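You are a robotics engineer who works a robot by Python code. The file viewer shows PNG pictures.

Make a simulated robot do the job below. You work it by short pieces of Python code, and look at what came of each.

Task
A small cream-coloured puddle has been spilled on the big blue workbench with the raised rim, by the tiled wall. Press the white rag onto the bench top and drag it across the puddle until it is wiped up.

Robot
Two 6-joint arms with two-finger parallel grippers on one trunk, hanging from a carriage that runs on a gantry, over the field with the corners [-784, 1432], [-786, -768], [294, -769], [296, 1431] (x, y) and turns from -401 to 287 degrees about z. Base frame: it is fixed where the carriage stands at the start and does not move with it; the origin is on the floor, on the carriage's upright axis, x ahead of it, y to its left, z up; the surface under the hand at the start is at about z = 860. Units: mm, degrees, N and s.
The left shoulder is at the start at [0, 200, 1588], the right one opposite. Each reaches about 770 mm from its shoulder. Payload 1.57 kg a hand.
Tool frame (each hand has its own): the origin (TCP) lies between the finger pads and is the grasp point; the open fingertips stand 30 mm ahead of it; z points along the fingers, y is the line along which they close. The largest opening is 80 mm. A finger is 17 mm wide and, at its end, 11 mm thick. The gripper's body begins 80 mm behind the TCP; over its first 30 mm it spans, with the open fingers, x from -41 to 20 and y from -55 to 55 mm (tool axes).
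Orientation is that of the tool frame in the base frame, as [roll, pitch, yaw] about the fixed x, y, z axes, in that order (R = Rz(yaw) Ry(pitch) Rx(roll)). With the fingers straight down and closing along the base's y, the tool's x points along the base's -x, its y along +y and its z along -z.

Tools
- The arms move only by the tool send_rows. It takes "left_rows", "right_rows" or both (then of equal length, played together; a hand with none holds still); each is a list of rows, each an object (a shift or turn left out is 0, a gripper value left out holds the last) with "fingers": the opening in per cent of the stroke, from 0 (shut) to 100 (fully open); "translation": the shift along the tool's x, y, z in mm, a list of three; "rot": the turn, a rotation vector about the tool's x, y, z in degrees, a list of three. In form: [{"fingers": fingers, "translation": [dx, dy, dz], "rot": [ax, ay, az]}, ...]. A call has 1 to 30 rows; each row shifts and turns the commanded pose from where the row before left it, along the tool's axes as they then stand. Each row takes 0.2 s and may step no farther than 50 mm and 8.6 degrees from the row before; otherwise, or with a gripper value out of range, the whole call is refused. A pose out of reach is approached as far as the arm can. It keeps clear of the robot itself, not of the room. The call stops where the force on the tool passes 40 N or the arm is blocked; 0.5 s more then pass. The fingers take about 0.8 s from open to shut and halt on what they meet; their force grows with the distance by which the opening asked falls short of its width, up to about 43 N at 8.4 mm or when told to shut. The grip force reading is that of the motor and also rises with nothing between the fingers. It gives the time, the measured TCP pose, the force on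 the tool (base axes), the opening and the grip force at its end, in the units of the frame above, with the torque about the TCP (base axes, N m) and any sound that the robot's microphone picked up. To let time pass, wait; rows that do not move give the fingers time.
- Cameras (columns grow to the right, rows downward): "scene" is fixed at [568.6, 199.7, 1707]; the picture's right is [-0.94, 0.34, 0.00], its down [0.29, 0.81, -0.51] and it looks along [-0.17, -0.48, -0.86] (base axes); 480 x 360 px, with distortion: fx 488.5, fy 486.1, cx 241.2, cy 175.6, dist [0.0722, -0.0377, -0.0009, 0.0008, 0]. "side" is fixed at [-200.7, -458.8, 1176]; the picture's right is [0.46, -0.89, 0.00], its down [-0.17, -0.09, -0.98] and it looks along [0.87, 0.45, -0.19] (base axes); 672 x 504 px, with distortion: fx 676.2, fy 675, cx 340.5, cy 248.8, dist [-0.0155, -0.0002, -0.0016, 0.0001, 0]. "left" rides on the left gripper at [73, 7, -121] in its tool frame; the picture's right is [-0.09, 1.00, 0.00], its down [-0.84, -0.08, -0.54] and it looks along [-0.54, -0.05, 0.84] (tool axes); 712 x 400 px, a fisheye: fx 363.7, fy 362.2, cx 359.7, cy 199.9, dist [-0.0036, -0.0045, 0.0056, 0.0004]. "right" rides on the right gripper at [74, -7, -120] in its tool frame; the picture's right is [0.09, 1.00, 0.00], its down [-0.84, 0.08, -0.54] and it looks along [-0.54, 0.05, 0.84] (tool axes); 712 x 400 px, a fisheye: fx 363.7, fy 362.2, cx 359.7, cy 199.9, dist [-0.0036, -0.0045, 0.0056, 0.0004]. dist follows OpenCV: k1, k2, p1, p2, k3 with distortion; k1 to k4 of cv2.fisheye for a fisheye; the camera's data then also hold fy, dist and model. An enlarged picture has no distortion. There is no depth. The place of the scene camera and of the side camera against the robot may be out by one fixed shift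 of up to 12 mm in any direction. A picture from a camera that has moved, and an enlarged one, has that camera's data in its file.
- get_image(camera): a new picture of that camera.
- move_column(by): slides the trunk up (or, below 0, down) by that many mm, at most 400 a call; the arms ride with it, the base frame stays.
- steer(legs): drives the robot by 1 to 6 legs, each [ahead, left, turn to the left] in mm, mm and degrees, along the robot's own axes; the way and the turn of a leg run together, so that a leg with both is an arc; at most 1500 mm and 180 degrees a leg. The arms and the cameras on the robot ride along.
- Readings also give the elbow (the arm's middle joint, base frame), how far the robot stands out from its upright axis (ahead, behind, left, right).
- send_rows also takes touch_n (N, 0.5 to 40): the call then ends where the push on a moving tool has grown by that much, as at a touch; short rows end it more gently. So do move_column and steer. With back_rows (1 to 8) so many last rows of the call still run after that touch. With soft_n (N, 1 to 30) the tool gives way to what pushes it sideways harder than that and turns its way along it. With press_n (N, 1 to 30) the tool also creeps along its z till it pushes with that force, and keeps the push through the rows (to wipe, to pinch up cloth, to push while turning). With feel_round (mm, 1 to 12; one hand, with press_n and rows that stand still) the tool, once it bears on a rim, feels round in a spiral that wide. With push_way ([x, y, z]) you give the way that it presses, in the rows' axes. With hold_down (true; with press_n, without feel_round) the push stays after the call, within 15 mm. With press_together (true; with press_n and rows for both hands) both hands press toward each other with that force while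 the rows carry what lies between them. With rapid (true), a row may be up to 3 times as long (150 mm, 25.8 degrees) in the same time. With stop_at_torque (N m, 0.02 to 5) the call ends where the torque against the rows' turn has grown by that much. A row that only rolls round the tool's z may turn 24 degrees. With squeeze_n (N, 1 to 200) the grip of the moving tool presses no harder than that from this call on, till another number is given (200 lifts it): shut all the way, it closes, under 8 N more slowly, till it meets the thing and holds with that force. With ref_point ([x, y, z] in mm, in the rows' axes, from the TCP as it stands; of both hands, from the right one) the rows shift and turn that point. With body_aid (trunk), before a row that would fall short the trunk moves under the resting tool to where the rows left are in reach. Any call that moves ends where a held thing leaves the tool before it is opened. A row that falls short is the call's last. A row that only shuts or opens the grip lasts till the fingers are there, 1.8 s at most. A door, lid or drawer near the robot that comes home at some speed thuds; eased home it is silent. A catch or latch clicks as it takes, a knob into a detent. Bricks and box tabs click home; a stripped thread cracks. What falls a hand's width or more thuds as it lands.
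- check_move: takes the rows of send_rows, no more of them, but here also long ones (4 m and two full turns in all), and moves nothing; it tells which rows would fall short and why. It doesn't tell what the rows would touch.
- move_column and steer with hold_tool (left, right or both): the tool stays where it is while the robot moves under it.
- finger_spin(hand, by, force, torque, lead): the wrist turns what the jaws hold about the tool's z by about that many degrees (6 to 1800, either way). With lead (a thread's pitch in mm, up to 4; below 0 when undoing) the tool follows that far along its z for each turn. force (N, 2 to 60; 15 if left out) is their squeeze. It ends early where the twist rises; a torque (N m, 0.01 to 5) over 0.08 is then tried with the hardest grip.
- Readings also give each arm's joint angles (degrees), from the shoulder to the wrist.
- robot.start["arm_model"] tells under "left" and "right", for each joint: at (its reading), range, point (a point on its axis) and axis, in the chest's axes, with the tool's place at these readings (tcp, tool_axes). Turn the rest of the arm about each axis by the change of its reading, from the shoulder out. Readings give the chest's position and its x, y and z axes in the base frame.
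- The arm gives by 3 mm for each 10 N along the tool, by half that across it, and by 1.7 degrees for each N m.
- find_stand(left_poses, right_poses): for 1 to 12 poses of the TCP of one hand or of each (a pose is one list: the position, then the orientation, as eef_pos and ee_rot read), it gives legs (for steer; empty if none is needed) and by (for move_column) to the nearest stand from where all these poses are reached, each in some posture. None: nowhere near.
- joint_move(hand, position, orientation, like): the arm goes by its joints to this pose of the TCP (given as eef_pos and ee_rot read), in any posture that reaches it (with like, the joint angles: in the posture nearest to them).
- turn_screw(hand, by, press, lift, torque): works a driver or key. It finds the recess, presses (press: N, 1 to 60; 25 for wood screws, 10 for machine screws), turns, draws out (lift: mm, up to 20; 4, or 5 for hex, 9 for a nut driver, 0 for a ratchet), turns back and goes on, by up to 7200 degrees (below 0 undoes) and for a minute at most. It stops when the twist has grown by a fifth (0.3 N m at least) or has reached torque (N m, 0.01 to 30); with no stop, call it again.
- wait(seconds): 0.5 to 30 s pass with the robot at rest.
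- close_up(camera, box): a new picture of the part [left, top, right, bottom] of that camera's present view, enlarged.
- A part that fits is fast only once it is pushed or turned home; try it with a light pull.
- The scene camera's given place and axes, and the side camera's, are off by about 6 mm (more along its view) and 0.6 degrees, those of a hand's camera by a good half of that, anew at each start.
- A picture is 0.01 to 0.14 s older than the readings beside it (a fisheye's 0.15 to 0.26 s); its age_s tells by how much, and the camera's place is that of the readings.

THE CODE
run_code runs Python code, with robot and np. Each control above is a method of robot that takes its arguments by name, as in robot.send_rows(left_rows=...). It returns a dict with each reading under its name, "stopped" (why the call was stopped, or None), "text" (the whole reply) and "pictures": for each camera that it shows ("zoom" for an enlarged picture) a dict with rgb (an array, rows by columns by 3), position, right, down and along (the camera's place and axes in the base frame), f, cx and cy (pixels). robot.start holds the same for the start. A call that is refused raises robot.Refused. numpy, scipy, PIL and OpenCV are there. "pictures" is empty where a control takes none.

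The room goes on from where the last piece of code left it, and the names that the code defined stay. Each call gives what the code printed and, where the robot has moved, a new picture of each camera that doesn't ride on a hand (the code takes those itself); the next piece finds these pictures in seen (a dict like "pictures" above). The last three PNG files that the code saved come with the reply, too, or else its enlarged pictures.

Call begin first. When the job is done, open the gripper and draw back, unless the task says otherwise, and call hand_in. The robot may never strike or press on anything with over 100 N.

Request:
begin()

```text
The code runs in /workdir/runs/start0.
t: 0.0
left_eef_pos: [419.9, 199.7, 1020.5]
left_ee_rot: [-180.0, 0.0, -180.0]
left_wrist_force: [-0.7, 0.0, 0.4]
left_torque: [0.01, -0.03, 0.02]
left_grip_width: 80.2
left_gripper_force: 0.0
left_joint angles: [0.0, 47.4, 0.0, 7.7, 0.0, -55.0, 0.0]
left_elbow: [244.7, 200.9, 1406.1]
right_eef_pos: [397.2, -335.5, 1021.0]
right_ee_rot: [-180.0, -0.1, -180.0]
right_wrist_force: [0.1, -0.3, -0.2]
right_torque: [-0.01, 0.0, -0.02]
right_grip_width: 80.0
right_gripper_force: 0.1
right_joint angles: [18.8, 47.4, 0.0, 7.6, 0.0, -55.0, -18.8]
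right_elbow: [232.6, -279.6, 1405.9]
trunk travel left (down, up): [-587.0, 49.0]
robot x, y, heading: [0.6, -1.2, 0.1]
stands out: [460.0, 94.0, 263.0, 390.0]
chest position: [-0.4, -0.1, 1587.6]
chest axes: [[1.0, 0.0, 0.0], [0.0, 1.0, 0.0], [0.0, 0.0, 1.0]]
at 0 s; pictures: scene, side
```

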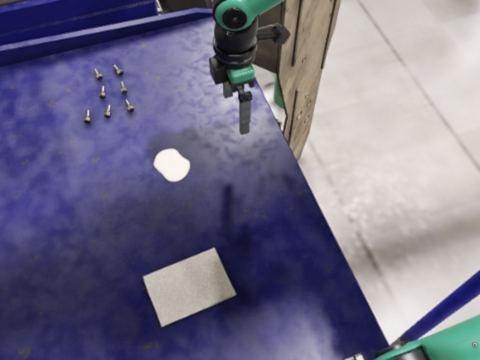

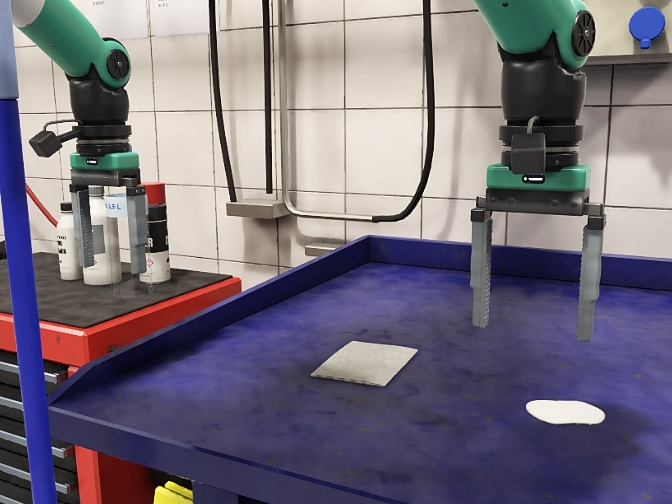

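```python
import numpy as np, cv2
from PIL import Image
print(robot.start.keys())
for k,v in robot.start['pictures'].items():
    print(k,{a:b for a,b in v.items() if a!='rgb'})
print(robot.start['arm_model'])
r=robot.get_image(camera='right'); print(r['text']); pr=r['pictures']['right']; print({a:b for a,b in pr.items() if a!='rgb'})
Image.fromarray(pr['rgb']).save('right0.png')
z=robot.close_up(camera='scene',box=[120,220,270,340]); Image.fromarray(z['pictures']['zoom']['rgb']).save('z1.png')
print({a:b for a,b in z['pictures']['zoom'].items() if a!='rgb'})
z2=robot.close_up(camera='side',box=[290,315,440,415]); Image.fromarray(z2['pictures']['zoom']['rgb']).save('z2.png')
```

```text
dict_keys(['stopped', 'text', 't', 'left_eef_pos', 'left_ee_rot', 'left_wrist_force', 'left_torque', 'left_grip_width', 'left_gripper_force', 'left_joint angles', 'left_elbow', 'right_eef_pos', 'right_ee_rot', 'right_wrist_force', 'right_torque', 'right_grip_width', 'right_gripper_force', 'right_joint angles', 'right_elbow', 'trunk travel left (down, up)', 'robot x, y, heading', 'stands out', 'chest position', 'chest axes', 'pictures', 'arm_model'])
scene {'position': array([ 568.6,  199.7, 1707. ]), 'right': array([-0.9409,  0.3387,  0.    ]), 'down': array([ 0.2911,  0.8089, -0.5109]), 'along': array([-0.173 , -0.4807, -0.8596]), 'f': 488.5, 'cx': 241.2, 'cy': 175.6, 'fy': 486.1, 'dist': array([ 0.0722, -0.0377, -0.0009,  0.0008,  0.    ]), 'model': 'radial', 'age_s': 0.038}
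right {'position': array([ 323. , -341.4, 1138.8]), 'right': array([-9.240e-02,  9.957e-01, -7.000e-04]), 'down': array([0.8366, 0.078 , 0.5422]), 'along': array([ 0.5399,  0.0496, -0.8403]), 'f': 363.7, 'cx': 359.7, 'cy': 199.9, 'fy': 362.2, 'dist': array([-0.0036, -0.0045,  0.0056,  0.0004]), 'model': 'fisheye', 'age_s': 0.202}
left {'position': array([ 346.8,  207.3, 1141.4]), 'right': array([ 9.110e-02,  9.958e-01, -9.000e-04]), 'down': array([ 0.8352, -0.0759,  0.5447]), 'along': array([ 0.5423, -0.0503, -0.8387]), 'f': 363.7, 'cx': 359.7, 'cy': 199.9, 'fy': 362.2, 'dist': array([-0.0036, -0.0045,  0.0056,  0.0004]), 'model': 'fisheye', 'age_s': 0.215}
side {'position': array([-200.7, -458.8, 1176. ]), 'right': array([ 0.4599, -0.8879,  0.    ]), 'down': array([-0.1659, -0.0859, -0.9824]), 'along': array([ 0.8723,  0.4518, -0.1868]), 'f': 676.2, 'cx': 340.5, 'cy': 248.8, 'fy': 675.0, 'dist': array([-0.0155, -0.0002, -0.0016,  0.0001,  0.    ]), 'model': 'radial', 'age_s': 0.051}
{'left': {'at': [0.0, 47.39, 0.0, 7.71, 0.0, -55.0, 0.0], 'range': [[-107.0, 107.0], [-66.0, 124.0], [0.0, 0.0], [2.0, 147.0], [-164.0, 164.0], [-55.0, 115.0], [-172.0, 172.0]], 'point': [[0.0, 199.6, 95.2], [0.0, 199.6, 0.0], [66.9, 199.6, -61.5], [245.5, 199.6, -180.5], [288.1, 199.6, -250.9], [419.2, 199.6, -342.4], [419.4, 199.6, -412.4]], 'axis': [[0.0, 0.0, 1.0], [0.0, -1.0, 0.0], [0.0, 0.0, 0.0], [0.0, -1.0, 0.0], [-0.8201, 0.0, 0.5722], [0.0, -1.0, 0.0], [-0.0017, 0.0, 1.0]], 'slides': [False, False, False, False, False, False, False], 'tcp': [419.6, 199.6, -567.4], 'tool_axes': [[-1.0, 0.0001, -0.0017], [0.0001, 1.0, 0.0], [0.0017, 0.0, -1.0]]}, 'right': {'at': [18.85, 47.38, 0.0, 7.62, -0.01, -55.0, -18.85], 'range': [[-107.0, 107.0], [-66.0, 124.0], [0.0, 0.0], [2.0, 147.0], [-164.0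, 164.0], [-55.0, 115.0], [-172.0, 172.0]], 'point': [[0.0, -199.6, 95.2], [0.0, -199.6, 0.0], [63.3, -221.2, -61.5], [232.4, -278.9, -180.5], [272.6, -292.6, -251.0], [396.5, -334.9, -342.7], [396.5, -334.9, -412.7]], 'axis': [[0.0, 0.0, -1.0], [-0.323, -0.9464, 0.0], [0.0, 0.0, 0.0], [-0.323, -0.9464, 0.0], [0.7753, -0.2646, -0.5735], [-0.323, -0.9464, 0.0001], [0.0, -0.0001, -1.0]], 'slides': [False, False, False, False, False, False, False], 'tcp': [396.5, -334.9, -567.7], 'tool_axes': [[-1.0, -0.0001, 0.0], [-0.0001, 1.0, -0.0001], [0.0, -0.0001, -1.0]]}}
taken
{'position': array([ 323. , -341.4, 1138.8]), 'right': array([-9.240e-02,  9.957e-01, -7.000e-04]), 'down': array([0.8366, 0.078 , 0.5422]), 'along': array([ 0.5399,  0.0496, -0.8403]), 'f': 363.7, 'cx': 359.7, 'cy': 199.9, 'fy': 362.2, 'dist': array([-0.0036, -0.0045,  0.0056,  0.0004]), 'model': 'fisheye', 'age_s': 0.202}
{'position': array([ 568.6,  199.7, 1707. ]), 'right': array([-0.9409,  0.3387,  0.    ]), 'down': array([ 0.2911,  0.8089, -0.5109]), 'along': array([-0.173 , -0.4807, -0.8596]), 'f': 1464.7, 'cx': 377.7, 'cy': -133.5, 'age_s': 0.038}
at 0 s; pictures: right0.png, z1.png, z2.png
```

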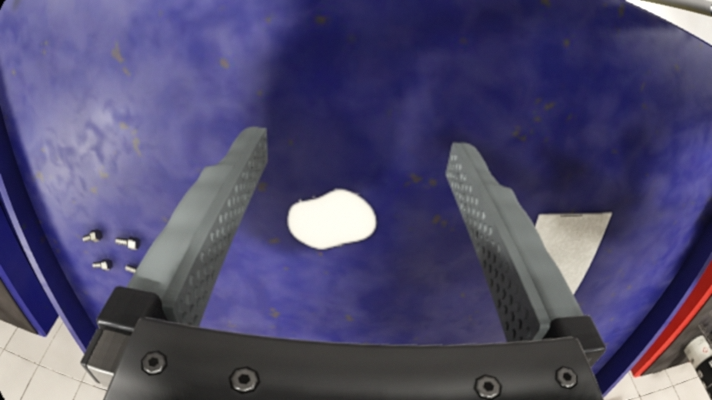

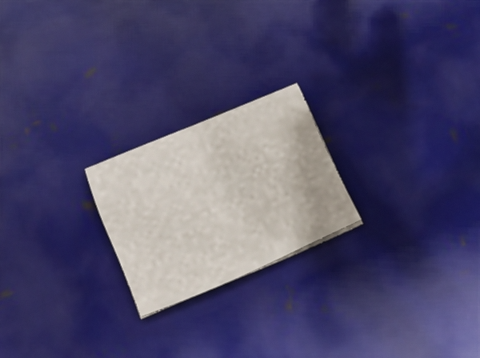

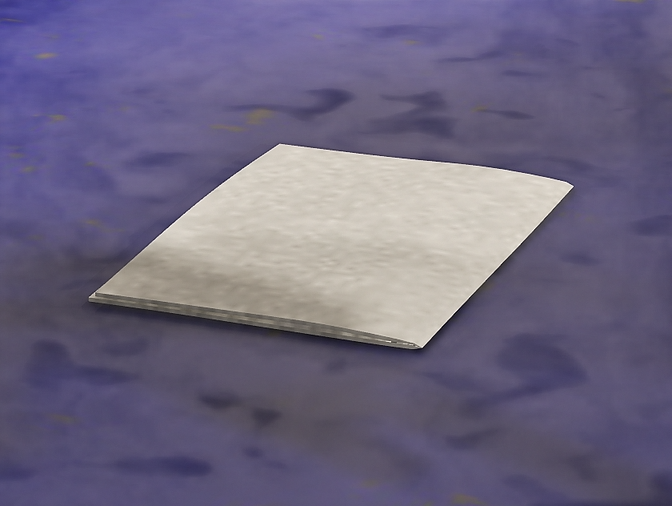

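```python
def ray(p,uv):
    uv=np.array(uv,float).reshape(-1,1,2)
    K=np.array([[p['f'],0,p['cx']],[0,p.get('fy',p['f']),p['cy']],[0,0,1]])
    m=p.get('model')
    if m=='fisheye': n=cv2.fisheye.undistortPoints(uv,K,np.array(p['dist']))
    elif m=='radial': n=cv2.undistortPoints(uv,K,np.array(p['dist']))
    else: n=cv2.undistortPoints(uv,K,None)
    n=n.reshape(-1,2)
    d=n[:,:1]*p['right']+n[:,1:]*p['down']+p['along']
    return d/np.linalg.norm(d,axis=1,keepdims=True)
def onz(p,uv,z=860):
    d=ray(p,uv); t=(z-p['position'][2])/d[:,2]
    return p['position']+d*t[:,None]
def tri(obs):
    A=np.zeros((3,3));b=np.zeros(3)
    for p,uv in obs:
        d=ray(p,uv)[0];M=np.eye(3)-np.outer(d,d);A+=M;b+=M@p['position']
    X=np.linalg.solve(A,b)
    res=[np.linalg.norm(np.cross(X-p['position'],ray(p,uv)[0])) for p,uv in obs]
    return X.round(1),np.round(res,1)
np.set_printoptions(suppress=True,precision=1)
S=robot.start['pictures']
Z1=z['pictures']['zoom'];Z2=z2['pictures']['zoom']
c1=[(85,169),(297,84),(363,222),(141,319)]
c2=[(573,185),(421,347),(89,299),(280,144)]
for a,b in zip(c1,c2): print(tri([(Z1,a),(Z2,b)]), onz(Z1,a), onz(Z2,b))
print('rag in right',onz(pr,[(538,213),(612,212)]))
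print('puddle',tri([(S['scene'],(172,165)),(S['side'],(566,412)),(pr,(332,219))]))
print(onz(S['scene'],(172,165)),onz(S['side'],(566,412)),onz(pr,(332,219)))
print(onz(pr,[(288,220),(376,220),(340,189),(322,249)]))
print('screws',onz(S['scene'],[(87,117),(108,111),(129,106),(102,93),(124,89),(98,75),(118,70)]))
print('edge',onz(S['scene'],[(300,165),(385,340),(250,70)]))
l=robot.get_image(camera='left')['pictures']['left'];Image.fromarray(l['rgb']).save('left0.png')
z3=robot.close_up(camera='scene',box=[132,135,212,195]); Image.fromarray(z3['pictures']['zoom']['rgb']).save('z3.png')
z4=robot.close_up(camera='side',box=[506,367,626,457]); Image.fromarray(z4['pictures']['zoom']['rgb']).save('z4.png')
```

```text
(array([ 637. , -139.6,  862. ]), array([5.6, 5.6])) [[ 634.5 -135.   860. ]] [[ 650.3 -140.2  860. ]]
(array([ 500.6, -148.6,  860.7]), array([5.5, 5.5])) [[ 498.  -143.7  860. ]] [[ 508.3 -150.9  860. ]]
(array([491.2, -52. , 860.7]), array([4.7, 4.7])) [[488.6 -48.1 860. ]] [[497.4 -53.8 860. ]]
(array([628.9, -42.3, 863. ]), array([5.8, 5.8])) [[626. -38. 860.]] [[644.  -41.1 860. ]]
rag in right [[ 501.1 -142.3  860. ]
 [ 492.   -40.6  860. ]]
puddle (array([ 525.2, -352.2,  859.6]), array([6.1, 8.3, 3.3]))
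[[ 522.5 -345.6  860. ]] [[ 531.7 -359.4  860. ]] [[ 526.1 -349.1  860. ]]
[[ 531.5 -391.4  860. ]
 [ 523.4 -307.5  860. ]
 [ 492.1 -343.6  860. ]
 [ 564.7 -357.4  860. ]]
screws [[ 661.  -525.4  860. ]
 [ 615.3 -526.6  860. ]
 [ 569.3 -525.1  860. ]
 [ 617.  -581.   860. ]
 [ 568.5 -576.3  860. ]
 [ 614.5 -636.4  860. ]
 [ 568.5 -636.4  860. ]]
edge [[ 276.7 -257.1  860. ]
 [ 281.6  107.7  860. ]
 [ 282.7 -534.9  860. ]]
at 0 s; pictures: left0.png, z3.png, z4.png
```

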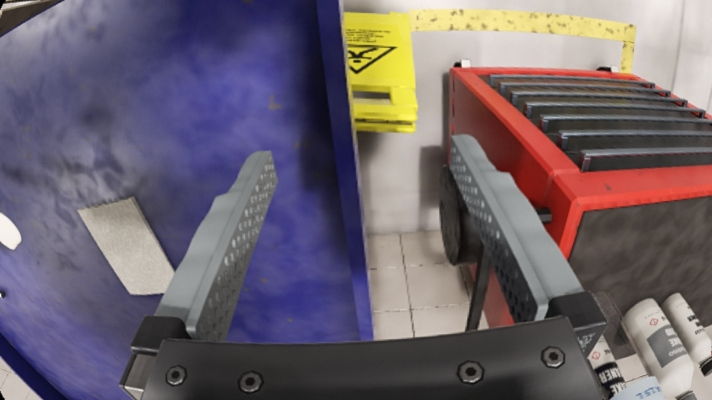

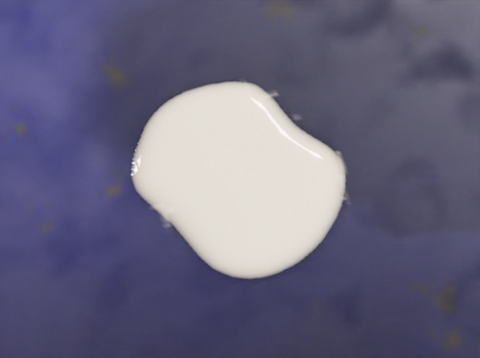

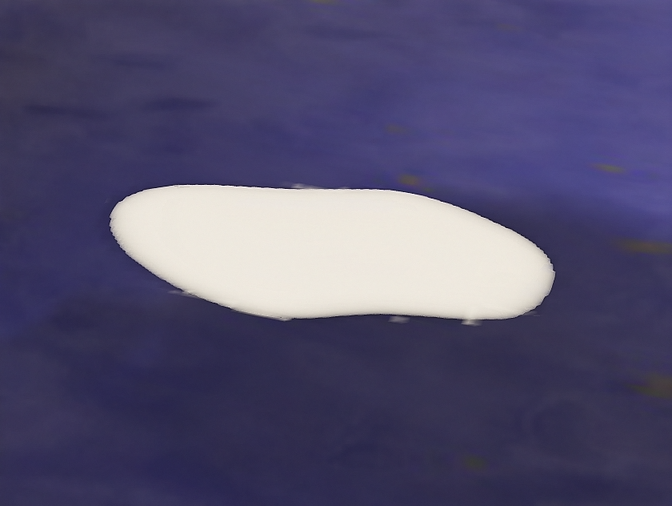

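```python
def plane(p,a,b):
    d=ray(p,[a,b]);n=np.cross(d[0],d[1]);n/=np.linalg.norm(n);return n,n@p['position']
n1,d1=plane(S['scene'],(405,338),(478,280));n2,d2=plane(S['side'],(8,110),(41,500))
for zz in [0,400,800,1000,1200,1400]:
    print(zz,np.linalg.solve(np.array([n1,n2,[0,0,1]]),[d1,d2,zz]))
poses=[[565,-95,885,180,0,180],[565,-95,1000,180,0,180],[526,-420,885,180,0,180],[526,-420,980,180,0,180],[490,-350,885,180,0,180],[590,-350,885,180,0,180]]
r=robot.find_stand(right_poses=poses);print(r['text'])
poses=[[565,-95,885,180,0,90],[565,-95,1000,180,0,90],[526,-420,885,180,0,90],[526,-420,980,180,0,90],[490,-350,885,180,0,90],[590,-350,885,180,0,90]]
r=robot.find_stand(right_poses=poses);print(r['text'])
```

```text
0 [212.3 107.8   0. ]
400 [216.1 107.9 400. ]
800 [219.9 108.  800. ]
1000 [ 221.8  108.  1000. ]
1200 [ 223.7  108.  1200. ]
1400 [ 225.6  108.1 1400. ]
legs: None
by: None
legs: None
by: None
at 0 s; pictures: scene, side
```

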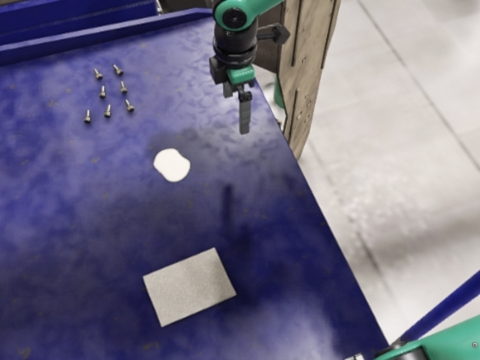

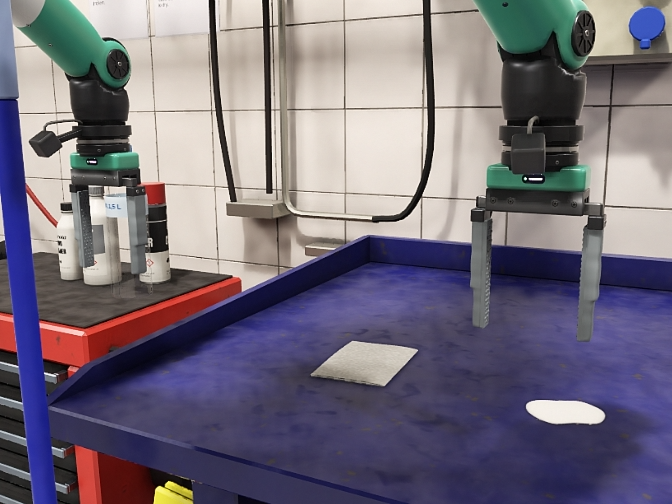

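```python
for P in ([565,-95,885,180,0,180],[526,-350,885,180,0,180],[526,-420,885,180,0,180],[565,-95,1000,180,0,180],[420,-335,885,180,0,180]):
    r=robot.find_stand(right_poses=[P]);print(P,r['text'].replace('\n',' '))
    r=robot.find_stand(left_poses=[P]);print('  left',r['text'].replace('\n',' '))
print(onz(S['scene'],(478,280),1200),onz(S['scene'],(478,280),1300))
zz=robot.close_up(camera='side',box=[0,0,200,150]); Image.fromarray(zz['pictures']['zoom']['rgb']).save('z3.png')
zz=robot.close_up(camera='scene',box=[340,255,480,360]); Image.fromarray(zz['pictures']['zoom']['rgb']).save('z4.png')
```

```text
[565, -95, 885, 180, 0, 180] legs: [[225.0, 75.0, 0.0], [0.0, 0.0, 60.0]] by: -100.0
  left legs: [[291.6, -224.9, 0.0], [0.0, 0.0, -60.0]] by: -100.0
[526, -350, 885, 180, 0, 180] legs: [[225.0, -150.0, 0.0], [0.0, 0.0, 60.0]] by: -100.0
  left legs: None by: None
[526, -420, 885, 180, 0, 180] legs: [[225.0, -225.0, 0.0], [0.0, 0.0, 60.0]] by: -100.0
  left legs: None by: None
[565, -95, 1000, 180, 0, 180] legs: [[291.8, 75.1, 0.0], [0.0, 0.0, 60.0]] by: 0.0
  left legs: [[291.6, -224.9, 0.0], [0.0, 0.0, -60.0]] by: 0.0
[420, -335, 885, 180, 0, 180] legs: [[291.8, 0.1, 0.0], [0.0, 0.0, 15.0]] by: -100.0
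  left legs: None by: None
[[ 275.4  122.  1200. ]] [[ 333.2  137.3 1300. ]]
at 0 s; pictures: scene, side, z3.png, z4.png
```

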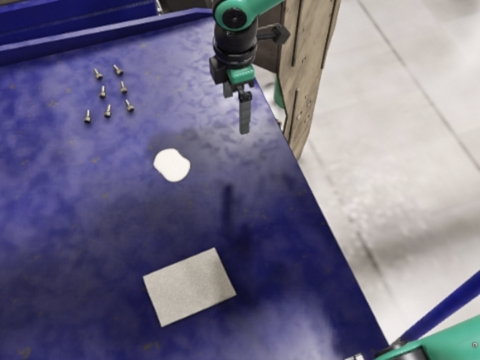

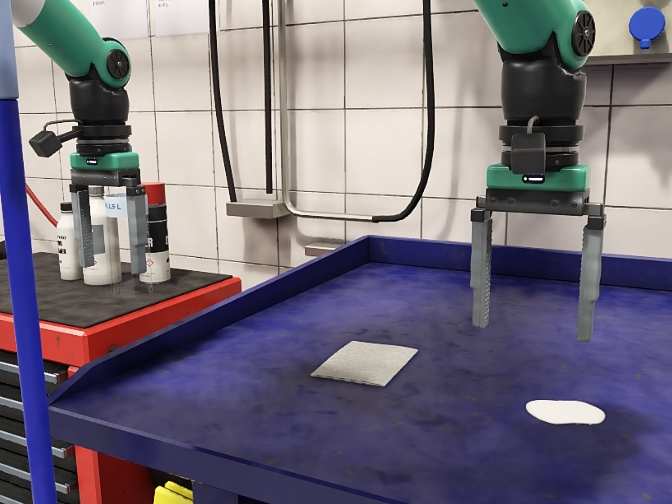

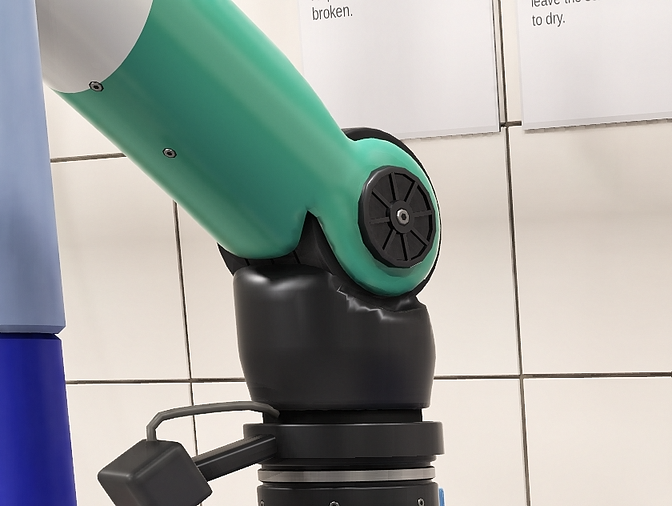

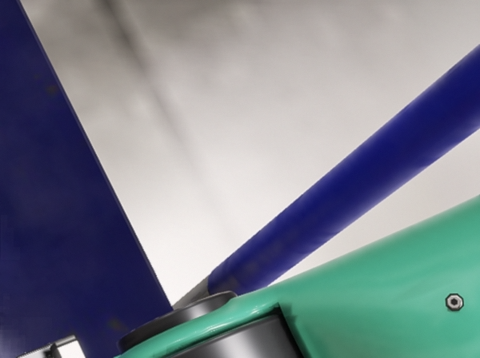

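```python
from scipy.spatial.transform import Rotation as Rot
from scipy.optimize import least_squares
AM=robot.start['arm_model']
def fk(hand,q,chest=(0,0,1587.6),hd=0):
    m=AM[hand];R=np.eye(3);t=np.zeros(3);pts=[]
    for i in range(7):
        a=np.array(m['axis'][i],float);p=np.array(m['point'][i],float)
        pts.append(R@p+t)
        if np.linalg.norm(a)<.5: continue
        Ri=Rot.from_rotvec(a/np.linalg.norm(a)*np.radians(q[i]-m['at'][i])).as_matrix()
        t=R@(p-Ri@p)+t;R=R@Ri
    P=R@np.array(m['tcp'])+t;T=R@np.array(m['tool_axes']).T
    H=Rot.from_euler('z',hd,degrees=True).as_matrix()
    return H@P+chest,H@T,np.array([H@p+chest for p in pts])
def ik(hand,P,T,chest,hd,q0=None):
    m=AM[hand];idx=[0,1,3,4,5,6];rg=np.array(m['range'])[idx]
    q0=np.array(m['at'] if q0 is None else q0,float)
    def f(x):
        q=q0.copy();q[idx]=x;p,t,_=fk(hand,q,np.array(chest),hd)
        return np.r_[p-P,200*Rot.from_matrix(t@T.T).as_rotvec()]
    x0=np.clip(q0[idx],rg[:,0]+1,rg[:,1]-1)
    s=least_squares(f,x0,bounds=(rg[:,0],rg[:,1]));q=q0.copy();q[idx]=s.x
    return q,np.linalg.norm(s.fun)
def Rt(yaw=0,lean=0):
    # fingers down, leaning away (toward heading yaw) by lean, closing line horizontal
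    return (Rot.from_euler('z',yaw,degrees=True)*Rot.from_euler('y',-lean,degrees=True)).as_matrix()@np.diag([-1.,1,-1])
print(Rt(0,20))
# cart
print('cart corner',tri([(l,(556,175)),(S['side'],(88,335))]))
for zc in (800,850,900):
    print(zc,onz(l,[(452,68),(556,175),(700,168),(610,72)],zc))
print('bottles',tri([(l,(668,350)),(S['side'],(97,250))]))
print('rim',onz(S['side'],[(48,408),(368,260)],860),onz(l,[(330,0),(365,330)],880))
print('wood',onz(S['scene'],[(297,160),(283,140)],0),onz(S['scene'],[(297,160),(283,140)],500),onz(S['scene'],[(297,160),(283,140)],860))
for chest,hd,lean in [((0,-100,1380),50,15),((0,-100,1350),50,20),((0,-100,1330),50,25),((40,-100,1360),45,20),((60,-80,1390),45,15),((60,-80,1360),45,20)]:
    print(chest,hd,lean)
    for P in ([565,-95,888],[565,-95,960],[526,-250,888],[526,-350,888],[526,-430,888],[526,-430,960],[480,-350,888],[580,-350,888]):
        q,e=ik('right',np.array(P),Rt(0,lean),chest,hd,[45,30,0,40,0,-40,0]);print('   ',P,q,round(e,1))
```

```text
[[-0.9  0.   0.3]
 [ 0.   1.   0. ]
 [-0.3  0.  -0.9]]
cart corner (array([540.8, 397.7, 831.1]), array([7.8, 7.8]))
800 [[425.  288.6 800. ]
 [553.4 422.  800. ]
 [556.6 703.7 800. ]
 [425.  475.9 800. ]]
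850 [[413.6 276.7 850. ]
 [523.1 390.6 850. ]
 [525.9 631.  850. ]
 [413.5 436.6 850. ]]
900 [[402.1 264.8 900. ]
 [492.9 359.1 900. ]
 [495.2 558.3 900. ]
 [402.1 397.2 900. ]]
bottles (array([995. , 846.4, 857.3]), array([1.8, 1.8]))
rim [[ 275.6  156.2  860. ]
 [1181.3  185.7  860. ]] [[350.7 186.3 880. ]
 [700.3 181.1 880. ]]
wood [[ -17.8 -747.7    0. ]
 [  -1.7 -861.     0. ]] [[ 154.  -470.2  500. ]
 [ 165.4 -550.3  500. ]] [[ 277.6 -270.4  860. ]
 [ 285.6 -326.6  860. ]]
(0, -100, 1380) 50 15
    [565, -95, 888] [ 29.9  14.3   0.   70.3  -5.9 -55.   21.5] 71.5
    [565, -95, 960] [ 30.3   4.5   0.   92.   -5.4 -55.   19.9] 110.2
    [526, -250, 888] [ 53.7  -3.2   0.   92.    1.  -55.   -3.9] 75.8
    [526, -350, 888] [ 70.2   1.7   0.   86.2   5.6 -55.  -21.2] 77.2
    [526, -430, 888] [ 81.7  12.    0.   72.8   8.9 -55.  -33.6] 76.5
    [526, -430, 960] [ 81.1   2.4   0.   94.    8.2 -55.  -31.2] 114.4
    [480, -350, 888] [ 72.9  -8.5   0.   97.2   5.9 -55.  -23.7] 79.1
    [580, -350, 888] [ 68.7  56.8   0.    2.    6.8 -54.1 -23. ] 49.0
(0, -100, 1350) 50 20
    [565, -95, 888] [ 29.3   7.3   0.   84.5  -7.7 -55.   21.8] 74.9
    [565, -95, 960] [ 29.8   1.    0.  100.6  -7.2 -55.   20.1] 109.9
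    [526, -250, 888] [ 53.9  -7.3   0.  101.2   1.4 -55.   -4. ] 74.9
    [526, -350, 888] [ 70.9  -2.8   0.   96.1   7.4 -55.  -21.7] 78.1
    [526, -430, 888] [ 82.6   5.5   0.   85.9  11.6 -55.  -34.2] 80.7
    [526, -430, 960] [ 81.9  -0.8   0.  102.1  10.8 -55.  -31.5] 115.1
    [480, -350, 888] [ 73.7 -12.2   0.  105.7   7.9 -55.  -24.4] 78.8
    [580, -350, 888] [ 68.4  10.3   0.   80.9   7.  -55.  -19.5] 72.7
(0, -100, 1330) 50 25
    [565, -95, 888] [ 28.6   4.    0.   91.9  -9.7 -55.   22.5] 71.0
    [565, -95, 960] [ 29.1  -0.8   0.  105.9  -9.  -55.   20.5] 104.3
    [526, -250, 888] [ 54.1  -9.6   0.  107.    1.8 -55.   -4.2] 68.5
    [526, -350, 888] [ 71.7  -5.3   0.  102.1   9.4 -55.  -22.5] 73.1
    [526, -430, 888] [ 83.6   2.4   0.   92.8  14.6 -55.  -35.2] 78.0
    [526, -430, 960] [ 82.9  -2.5   0.  107.   13.6 -55.  -32. ] 110.7
    [480, -350, 888] [ 74.6 -14.4   0.  110.9  10.1 -55.  -25.3] 73.5
    [580, -350, 888] [ 69.    6.6   0.   89.    8.8 -55.  -20.1] 69.0
(40, -100, 1360) 45 20
    [565, -95, 888] [ 20.9   2.6   0.   88.6  -8.8 -55.   25.4] 73.3
    [565, -95, 960] [ 21.5  -3.6   0.  104.3  -8.1 -55.   23.4] 107.4
    [526, -250, 888] [ 46.7 -12.4   0.  105.1   0.6 -55.   -1.8] 69.4
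    [526, -350, 888] [ 65.4  -8.7   0.  101.1   7.1 -55.  -21.3] 73.4
    [526, -430, 888] [ 78.1  -1.2   0.   92.4  11.4 -55.  -34.6] 78.4
    [526, -430, 960] [ 77.3  -7.4   0.  107.9  10.5 -55.  -31.9] 111.5
    [480, -350, 888] [ 68.4 -17.6   0.  109.4   7.6 -55.  -24.2] 72.3
    [580, -350, 888] [ 62.7   3.1   0.   88.4   6.5 -55.  -18.7] 71.0
(60, -80, 1390) 45 15
    [565, -95, 888] [ 23.6   1.1   0.   85.5  -5.9 -55.   22.6] 72.8
    [565, -95, 960] [ 24.   -6.6   0.  103.1  -5.4 -55.   21. ] 107.9
    [526, -250, 888] [ 50.8 -12.5   0.  100.2   1.5 -55.   -6. ] 70.4
    [526, -350, 888] [ 69.3  -7.2   0.   94.5   6.3 -55.  -25.4] 74.7
    [526, -430, 888] [ 81.5   2.1   0.   83.5   9.6 -55.  -38.3] 77.8
    [526, -430, 960] [ 80.8  -6.    0.  101.9   8.8 -55.  -35.8] 113.1
    [480, -350, 888] [ 72.9 -16.    0.  103.1   6.8 -55.  -29. ] 74.2
    [580, -350, 888] [ 66.1   5.1   0.   80.7   5.9 -55.  -22.3] 71.4
(60, -80, 1360) 45 20
    [565, -95, 888] [ 22.8  -3.5   0.   95.5  -7.8 -55.   23.2] 73.9
    [565, -95, 960] [ 23.4  -9.4   0.  110.5  -7.2 -55.   21.3] 106.7
    [526, -250, 888] [ 51.  -16.2   0.  108.6   2.  -55.   -6.2] 68.5
    [526, -350, 888] [ 70.2 -11.2   0.  103.3   8.5 -55.  -26.1] 74.9
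    [526, -430, 888] [ 82.6  -2.6   0.   93.6  12.7 -55.  -39.2] 81.1
    [526, -430, 960] [ 81.7  -8.8   0.  109.2  11.6 -55.  -36.1] 113.8
    [480, -350, 888] [ 73.9 -19.6   0.  111.    9.1 -55.  -29.9] 73.8
    [580, -350, 888] [ 66.8  -0.    0.   91.7   7.8 -55.  -22.9] 73.2
at 0 s; pictures: none, as the robot has not moved
```

```python
PTS=[[565,-95,888],[565,-95,940],[526,-250,888],[526,-350,888],[526,-430,888],[526,-430,940],[480,-350,888],[580,-350,888]]
for hd,cx,cy in [(50,0,-100),(50,60,-100),(50,100,-120)]:
  for lean in (10,15,20,25):
    best=[]
    for cz in range(1440,1580,20):
        es=[ik('right',np.array(P),Rt(0,lean),(cx,cy,cz),hd,[45,30,0,40,0,-40,0])[1] for P in PTS]
        best.append((round(sum(es),1),cz,np.round(es,0)))
    best.sort(key=lambda a:a[0]);print(hd,cx,cy,lean,best[0])
```

```text
50 0 -100 10 (np.float64(90.5), 1520, array([24.,  3.,  0.,  1., 21.,  8.,  4., 30.]))
50 0 -100 15 (np.float64(68.4), 1520, array([17.,  4.,  0.,  0., 14., 10.,  0., 23.]))
50 0 -100 20 (np.float64(38.3), 1500, array([ 0., 14.,  0.,  0.,  0., 21.,  0.,  3.]))
50 0 -100 25 (np.float64(16.1), 1500, array([ 0.,  4.,  0.,  0.,  0., 12.,  0.,  0.]))
50 60 -100 10 (np.float64(66.2), 1540, array([ 6., 20.,  0.,  0.,  6., 22.,  2., 11.]))
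50 60 -100 15 (np.float64(34.8), 1540, array([ 0., 13.,  0.,  0.,  1., 17.,  0.,  4.]))
50 60 -100 20 (np.float64(12.0), 1540, array([0., 3., 0., 0., 0., 9., 0., 0.]))
50 60 -100 25 (np.float64(0.7), 1540, array([0., 0., 0., 0., 0., 1., 0., 0.]))
50 100 -120 10 (np.float64(43.7), 1560, array([ 6., 15.,  0.,  0.,  0., 21.,  0.,  2.]))
50 100 -120 15 (np.float64(20.1), 1560, array([ 1.,  6.,  0.,  0.,  0., 13.,  0.,  0.]))
50 100 -120 20 (np.float64(4.3), 1560, array([0., 0., 0., 0., 0., 4., 0., 0.]))
50 100 -120 25 (np.float64(0.0), 1560, array([0., 0., 0., 0., 0., 0., 0., 0.]))
at 0 s; pictures: none, as the robot has not moved
```

```python
def show(r,keys=('t','right_eef_pos','right_ee_rot','right_wrist_force','right_torque','right_grip_width','right_gripper_force','right_joint angles','chest position','robot x, y, heading')):
    print('stopped:',r['stopped'])
    for k in keys:
        if k in r: print(' ',k,r[k])
def leg(dx,dy,hd):
    c,s=np.cos(np.radians(hd)),np.sin(np.radians(hd));return [float(dx*c+dy*s),float(-dx*s+dy*c),0]
r=robot.steer(legs=[[0,0,30],leg(45,-55,30)]);print(r['text'])
pr1=robot.get_image(camera='right')['pictures']['right'];Image.fromarray(pr1['rgb']).save('right1.png')
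l1=robot.get_image(camera='left')['pictures']['left'];Image.fromarray(l1['rgb']).save('left1.png')
```

```text
t: 2.7
left_eef_pos: [308.5, 327.7, 1019.8]
left_ee_rot: [-180.0, 0.1, -150.0]
left_wrist_force: [-0.6, 0.4, -0.6]
left_torque: [0.01, -0.01, 0.0]
left_grip_width: 80.2
left_gripper_force: 0.0
left_joint angles: [0.0, 47.4, 0.0, 7.7, 0.0, -55.0, 0.0]
left_elbow: [158.5, 240.5, 1408.6]
right_eef_pos: [555.7, -146.2, 1019.9]
right_ee_rot: [180.0, 0.0, -150.0]
right_wrist_force: [-0.2, -0.7, -0.3]
right_torque: [-0.03, -0.01, 0.01]
right_grip_width: 80.0
right_gripper_force: 0.1
right_joint angles: [18.9, 47.4, 0.0, 7.6, 0.0, -55.0, -18.9]
right_elbow: [385.4, -180.2, 1404.6]
trunk travel left (down, up): [-587.0, 49.0]
robot x, y, heading: [45.7, -55.0, 30.0]
stands out: [460.0, 94.0, 263.0, 390.0]
chest position: [45.5, -55.9, 1587.9]
chest axes: [[0.8653, 0.5013, 0.0], [-0.5013, 0.8653, 0.0], [0.0, 0.0, 1.0]]
at 3 s; pictures: scene, side, right1.png, left1.png
```

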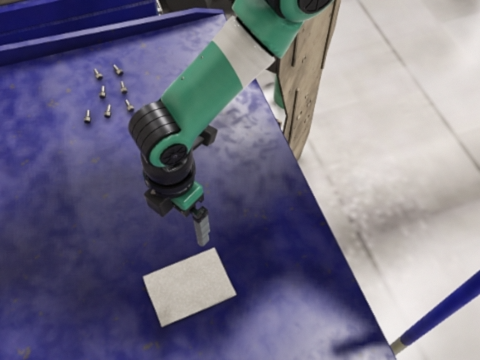

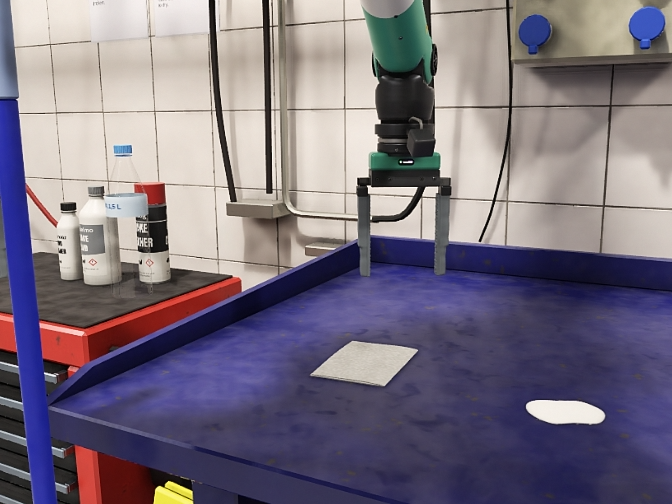

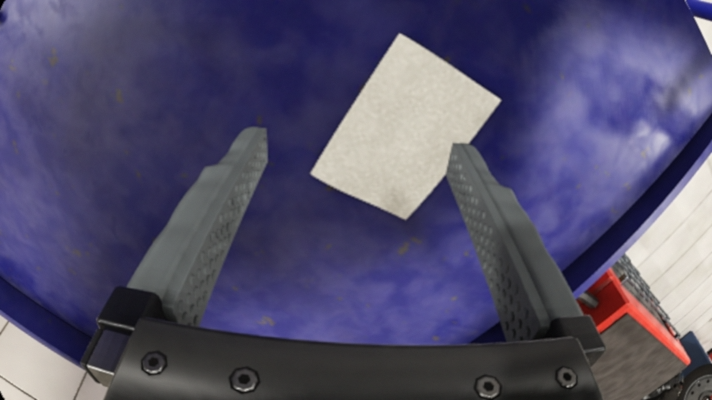

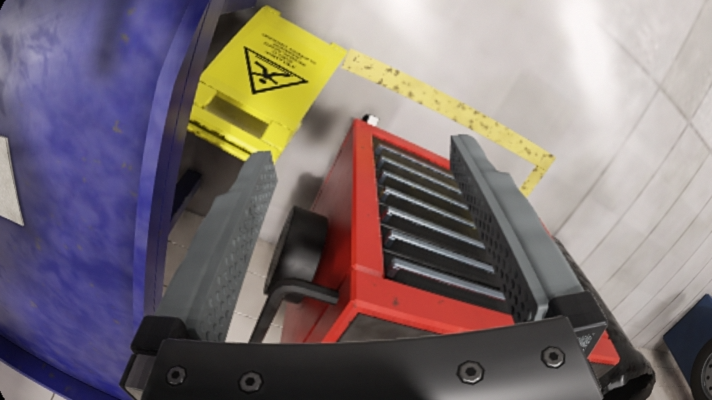

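```python
print(onz(pr1,[(400,33),(501,100),(406,220),(310,174)],862))
print(tri([(pr1,(400,33)),(pr,(538,213))]),tri([(pr1,(501,100)),(pr,(612,212))]))
r=robot.steer(legs=[[0,0,25],leg(45,-55,55)]);show(r);print(r['left_eef_pos'],r['left_wrist_force'])
pr2=robot.get_image(camera='right')['pictures']['right'];Image.fromarray(pr2['rgb']).save('right1.png')
l1=robot.get_image(camera='left')['pictures']['left'];Image.fromarray(l1['rgb']).save('left1.png')
```

```text
[[ 504.5 -145.7  862. ]
 [ 495.1  -46.1  862. ]
 [ 636.3  -35.3  862. ]
 [ 646.1 -135.5  862. ]]
(array([ 503.1, -143.6,  859.2]), array([2.3, 2.3])) (array([493.5, -42.5, 859.2]), array([2.5, 2.5]))
stopped: None
  t 5.2
  right_eef_pos [591.9, 23.6, 1021.1]
  right_ee_rot [180.0, -0.1, -124.9]
  right_wrist_force [-0.3, -0.1, 0.6]
  right_torque [0.0, 0.01, -0.01]
  right_grip_width 80.0
  right_gripper_force 0.1
  right_joint angles [18.8, 47.4, 0.0, 7.6, 0.0, -55.0, -18.9]
  chest position [90.9, -109.7, 1588.4]
  robot x, y, heading [88.4, -110.6, 55.0]
[166.4, 349.0, 1021.1] [-0.3, 0.3, -0.6]
at 5 s; pictures: scene, side, right1.png, left1.png
```

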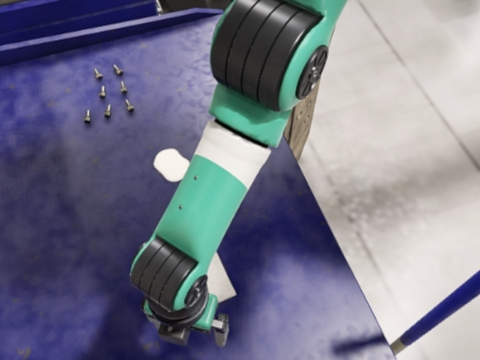

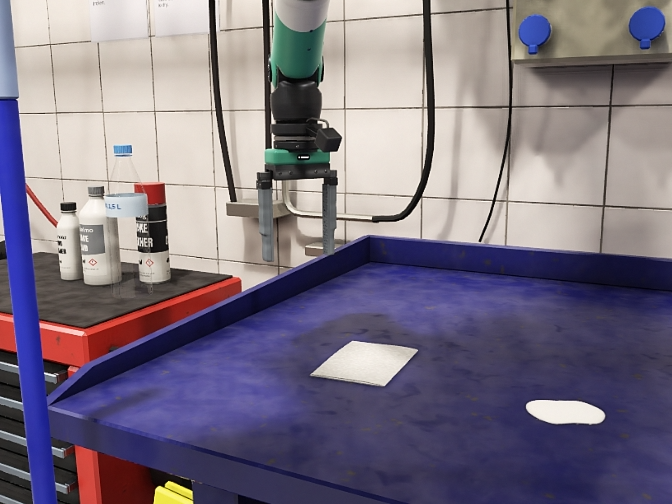

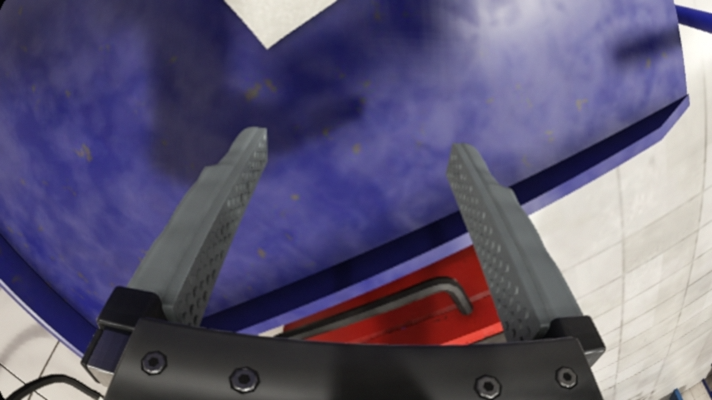

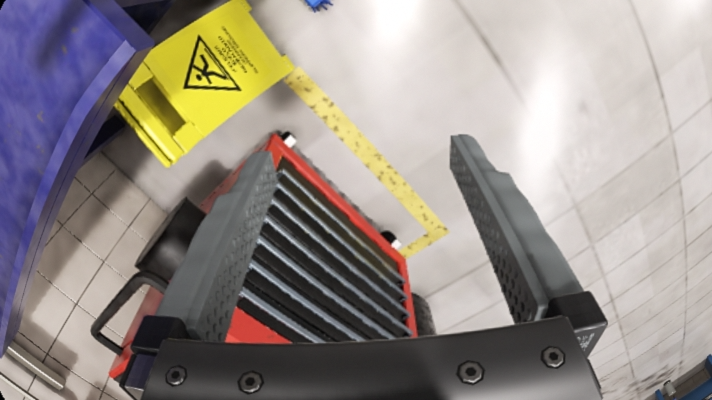

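```python
last=r
def pose(r): return np.array(r['right_eef_pos'],float),Rot.from_euler('xyz',r['right_ee_rot'],degrees=True).as_matrix()
def mkrows(P0,T0,targets,step=20,astep=5,fingers=None):
    rows=[];P=np.array(P0,float);T=T0.copy()
    for (P1,T1) in targets:
        P1=np.array(P1,float);T1=T if T1 is None else T1
        rv=Rot.from_matrix(T.T@T1).as_rotvec()
        n=max(1,int(np.ceil(max(np.linalg.norm(P1-P)/step,np.degrees(np.linalg.norm(rv))/astep))))
        d=(P1-P)/n
        for i in range(n):
            row={'translation':[float(v) for v in T.T@d],'rot':[float(v) for v in np.degrees(rv/n)]}
            if fingers is not None: row['fingers']=fingers
            rows.append(row);T=T@Rot.from_rotvec(rv/n).as_matrix()
        P=P1
    return rows
def go(targets,step=20,astep=5,fingers=None,check=False,**kw):
    global last
    P,T=pose(last);rows=mkrows(P,T,targets,step,astep,fingers)
    if check: return robot.check_move(right_rows=rows)
    last=robot.send_rows(right_rows=rows,**kw);return last
last=robot.move_column(by=-40);show(last)
T15=Rt(4,15)
print(go([((570,-90,945),T15)],check=True)['text'])
print(go([((570,-90,945),T15),((570,-90,888),T15),((526,-250,888),T15),((526,-430,888),T15),((526,-430,940),T15)],step=40,astep=8,check=True)['text'])
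```

```text
stopped: None
  t 6.2
  right_eef_pos [592.4, 22.8, 979.9]
  right_ee_rot [180.0, -0.1, -124.9]
  right_wrist_force [-0.1, -0.2, -0.3]
  right_torque [-0.03, -0.03, -0.01]
  right_grip_width 80.0
  right_gripper_force 0.1
  right_joint angles [18.8, 47.6, 0.0, 7.3, 0.0, -54.9, -18.8]
  chest position [90.0, -109.3, 1547.0]
  robot x, y, heading [88.5, -110.8, 55.0]
right hand would fall short: row 1, 2, 3, 4, 5, 6, 7, 8, 9, 10, 11 (row 1: joint 3 at its end (1 is at the shoulder); short by 6.0 mm and 2.0 degrees; the last pose is in reach with the trunk moved by 50.0 mm; with body_aid the robot looks for a place from which the rows are in reach)
right hand would fall short: row 1, 2, 3, 4, 5, 6, 7, 8, 9, 11, 15, 16, 17, 18, 19, 20, 21 (row 1: joint 3 at its end (1 is at the shoulder); short by 12.0 mm and 5.0 degrees; another posture of the arm reaches the last pose; with body_aid the robot looks for a place from which the rows are in reach)
at 6 s; pictures: scene, side
```

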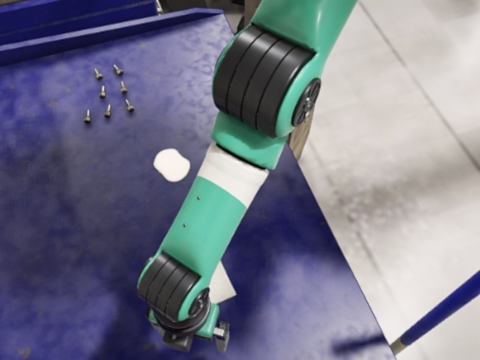

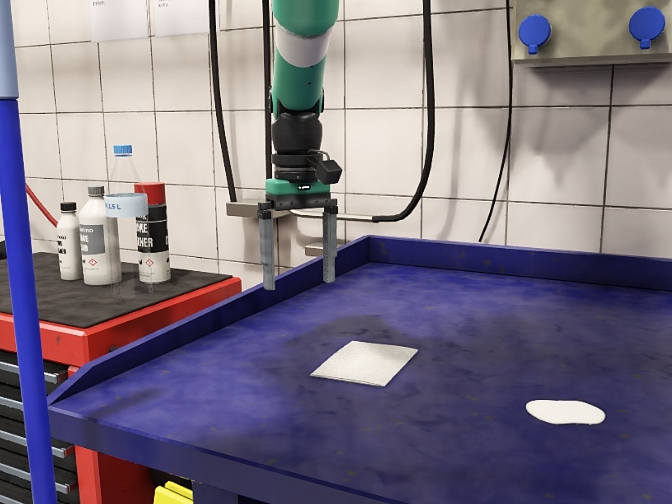

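```python
for lean in (10,15,20,25):
    print('lean',lean)
    for xy in [(570,-90),(526,-250),(526,-350),(526,-430),(480,-350),(580,-350)]:
        ok=[dz for dz in range(-760,-540,5) if ik('right',np.array([*xy,1547+dz]),Rt(4,lean),(90,-109.5,1547),55,[45,30,0,40,0,-40,0])[1]<1]
        print('  ',xy,(min(ok),max(ok)) if ok else None)
```

```text
lean 10
   (570, -90) (-665, -640)
   (526, -250) (-710, -655)
   (526, -350) (-690, -655)
   (526, -430) (-665, -645)
   (480, -350) (-710, -665)
   (580, -350) (-660, -640)
lean 15
   (570, -90) (-675, -630)
   (526, -250) (-715, -635)
   (526, -350) (-695, -640)
   (526, -430) (-670, -640)
   (480, -350) (-715, -650)
   (580, -350) (-670, -630)
lean 20
   (570, -90) (-680, -615)
   (526, -250) (-715, -610)
   (526, -350) (-700, -625)
   (526, -430) (-670, -630)
   (480, -350) (-715, -635)
   (580, -350) (-675, -615)
lean 25
   (570, -90) (-680, -595)
   (526, -250) (-715, -585)
   (526, -350) (-695, -610)
   (526, -430) (-670, -620)
   (480, -350) (-710, -620)
   (580, -350) (-675, -600)
at 6 s; pictures: none, as the robot has not moved
```

```python
last=robot.move_column(by=60)
def jpath(P1,T1,n=12):
    ch=np.array(last['chest position']);hd=last['robot x, y, heading'][2];q0=np.array(last['right_joint angles'])
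    q1,e=ik('right',np.array(P1,float),T1,ch,hd,[45,30,0,40,0,-40,0]);print(q1,e)
    tg=[fk('right',q0+(q1-q0)*s,ch,hd)[:2] for s in np.linspace(0,1,n+1)[1:]]
    return tg
tg=jpath((570,-90,955),T15)
for t in tg: print(t[0])
c=go(tg,step=40,astep=8,check=True);print(c['text'])
```

```text
[ 28.2  13.3   0.   46.3  -8.  -46.1  27.6] 3.1379787740825e-13
[ 593.5   14.6 1028.2]
[ 594.5    5.8 1018.1]
[ 594.8   -3.2 1008.6]
[594.5 -12.4 999.8]
[593.5 -21.9 991.6]
[591.9 -31.4 984.1]
[589.7 -41.1 977.3]
[586.9 -50.9 971.3]
[583.5 -60.7 966.1]
[579.5 -70.5 961.6]
[575.  -80.3 957.9]
[570. -90. 955.]
every row is in reach
at 8 s; pictures: scene, side
```

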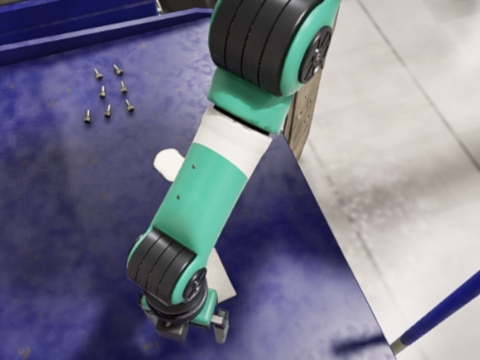

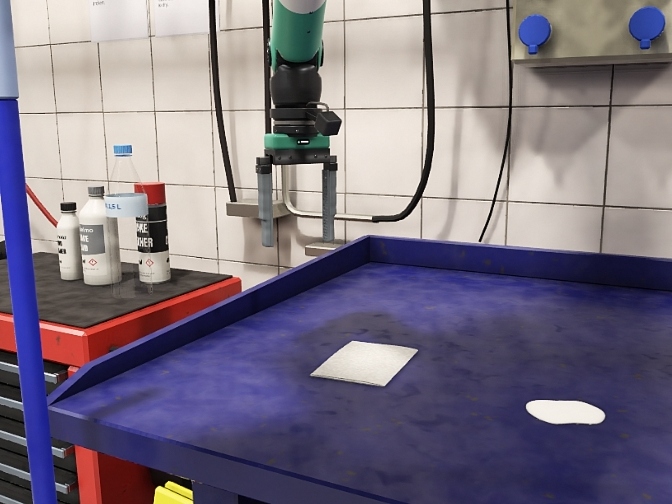

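```python
r=go(tg,step=40,astep=8);show(r)
def snap(name='right1.png'):
    p=robot.get_image(camera='right')['pictures']['right'];Image.fromarray(p['rgb']).save(name);return p
def zoom(cam,box,name):
    p=robot.close_up(camera=cam,box=box)['pictures']['zoom'];Image.fromarray(p['rgb']).save(name);return p
pr3=snap()
zs=zoom('side',[270,270,470,420],'z2.png')
```

```text
stopped: None
  t 10.4
  right_eef_pos [570.4, -90.3, 954.2]
  right_ee_rot [179.9, 15.0, -176.0]
  right_wrist_force [-0.3, -0.2, -0.2]
  right_torque [0.0, 0.03, -0.02]
  right_grip_width 80.0
  right_gripper_force 0.1
  right_joint angles [28.4, 13.5, 0.0, 45.7, -7.9, -45.5, 27.4]
  chest position [91.0, -109.6, 1606.8]
  robot x, y, heading [88.5, -110.8, 55.0]
at 10 s; pictures: scene, side, right1.png, z2.png
```

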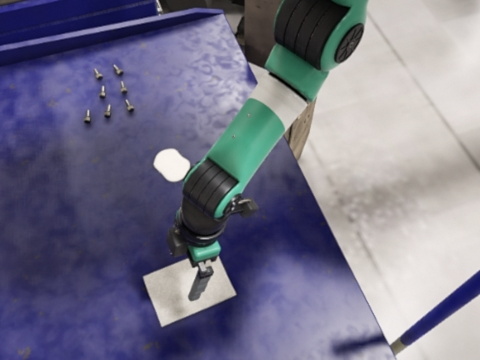

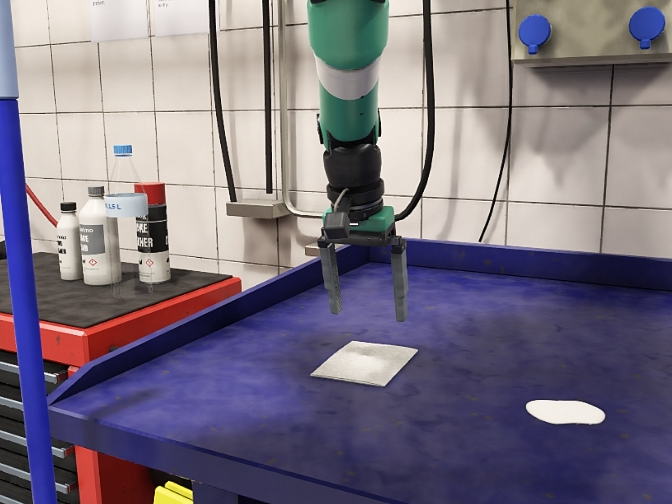

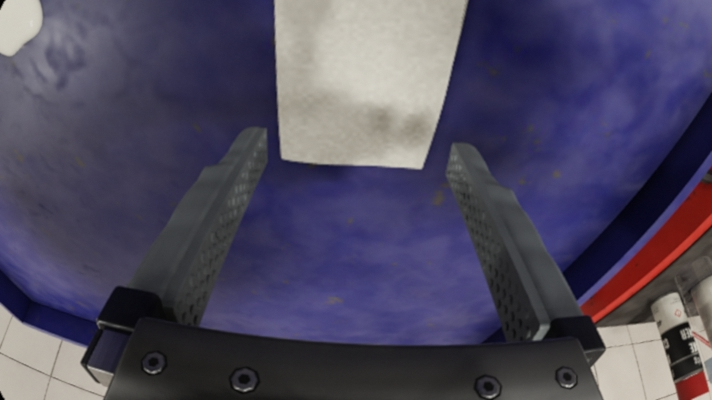

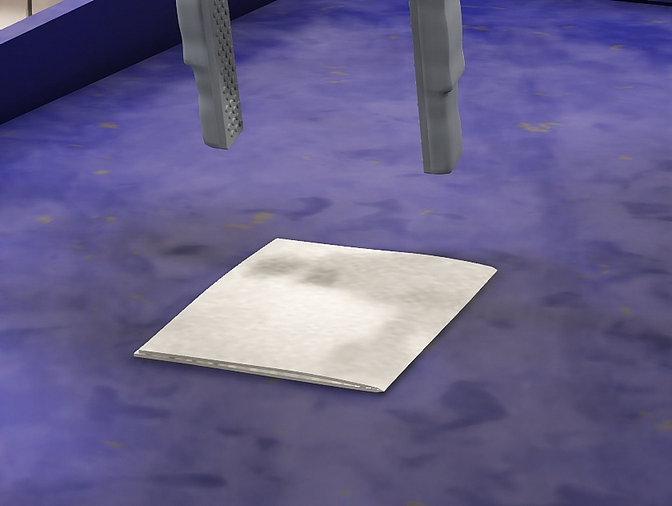

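```python
print(onz(pr3,[(281,159),(423,169)],862))
r=go([((565,-90,950),T15)],step=4,fingers=62)
last=robot.move_column(by=-40);show(last)
last=robot.move_column(by=-25,touch_n=3);show(last)
pr3=snap()
zs=zoom('side',[270,280,470,430],'z2.png')
```

```text
[[ 641.6 -137.   862. ]
 [ 633.2  -37.   862. ]]
stopped: None
  t 12.4
  right_eef_pos [564.1, -91.1, 910.1]
  right_ee_rot [179.9, 15.0, -176.0]
  right_wrist_force [0.0, 0.2, 0.2]
  right_torque [-0.05, 0.02, -0.01]
  right_grip_width 50.0
  right_gripper_force 0.2
  right_joint angles [27.8, 13.2, 0.0, 44.8, -8.3, -44.5, 28.3]
  chest position [89.8, -109.1, 1569.0]
  robot x, y, heading [88.5, -110.8, 55.0]
stopped: the force on the tool changed by as much as was asked; the commanded pose is now the measured one
  t 14.3
  right_eef_pos [565.0, -89.2, 895.1]
  right_ee_rot [179.8, 15.0, -176.0]
  right_wrist_force [-1.2, -0.2, 3.6]
  right_torque [0.06, 0.02, 0.03]
  right_grip_width 50.0
  right_gripper_force 0.2
  right_joint angles [27.9, 13.3, 0.0, 45.0, -8.1, -44.6, 28.1]
  chest position [90.2, -109.9, 1551.5]
  robot x, y, heading [88.5, -110.8, 55.0]
at 14 s; pictures: scene, side, right1.png, z2.png
```

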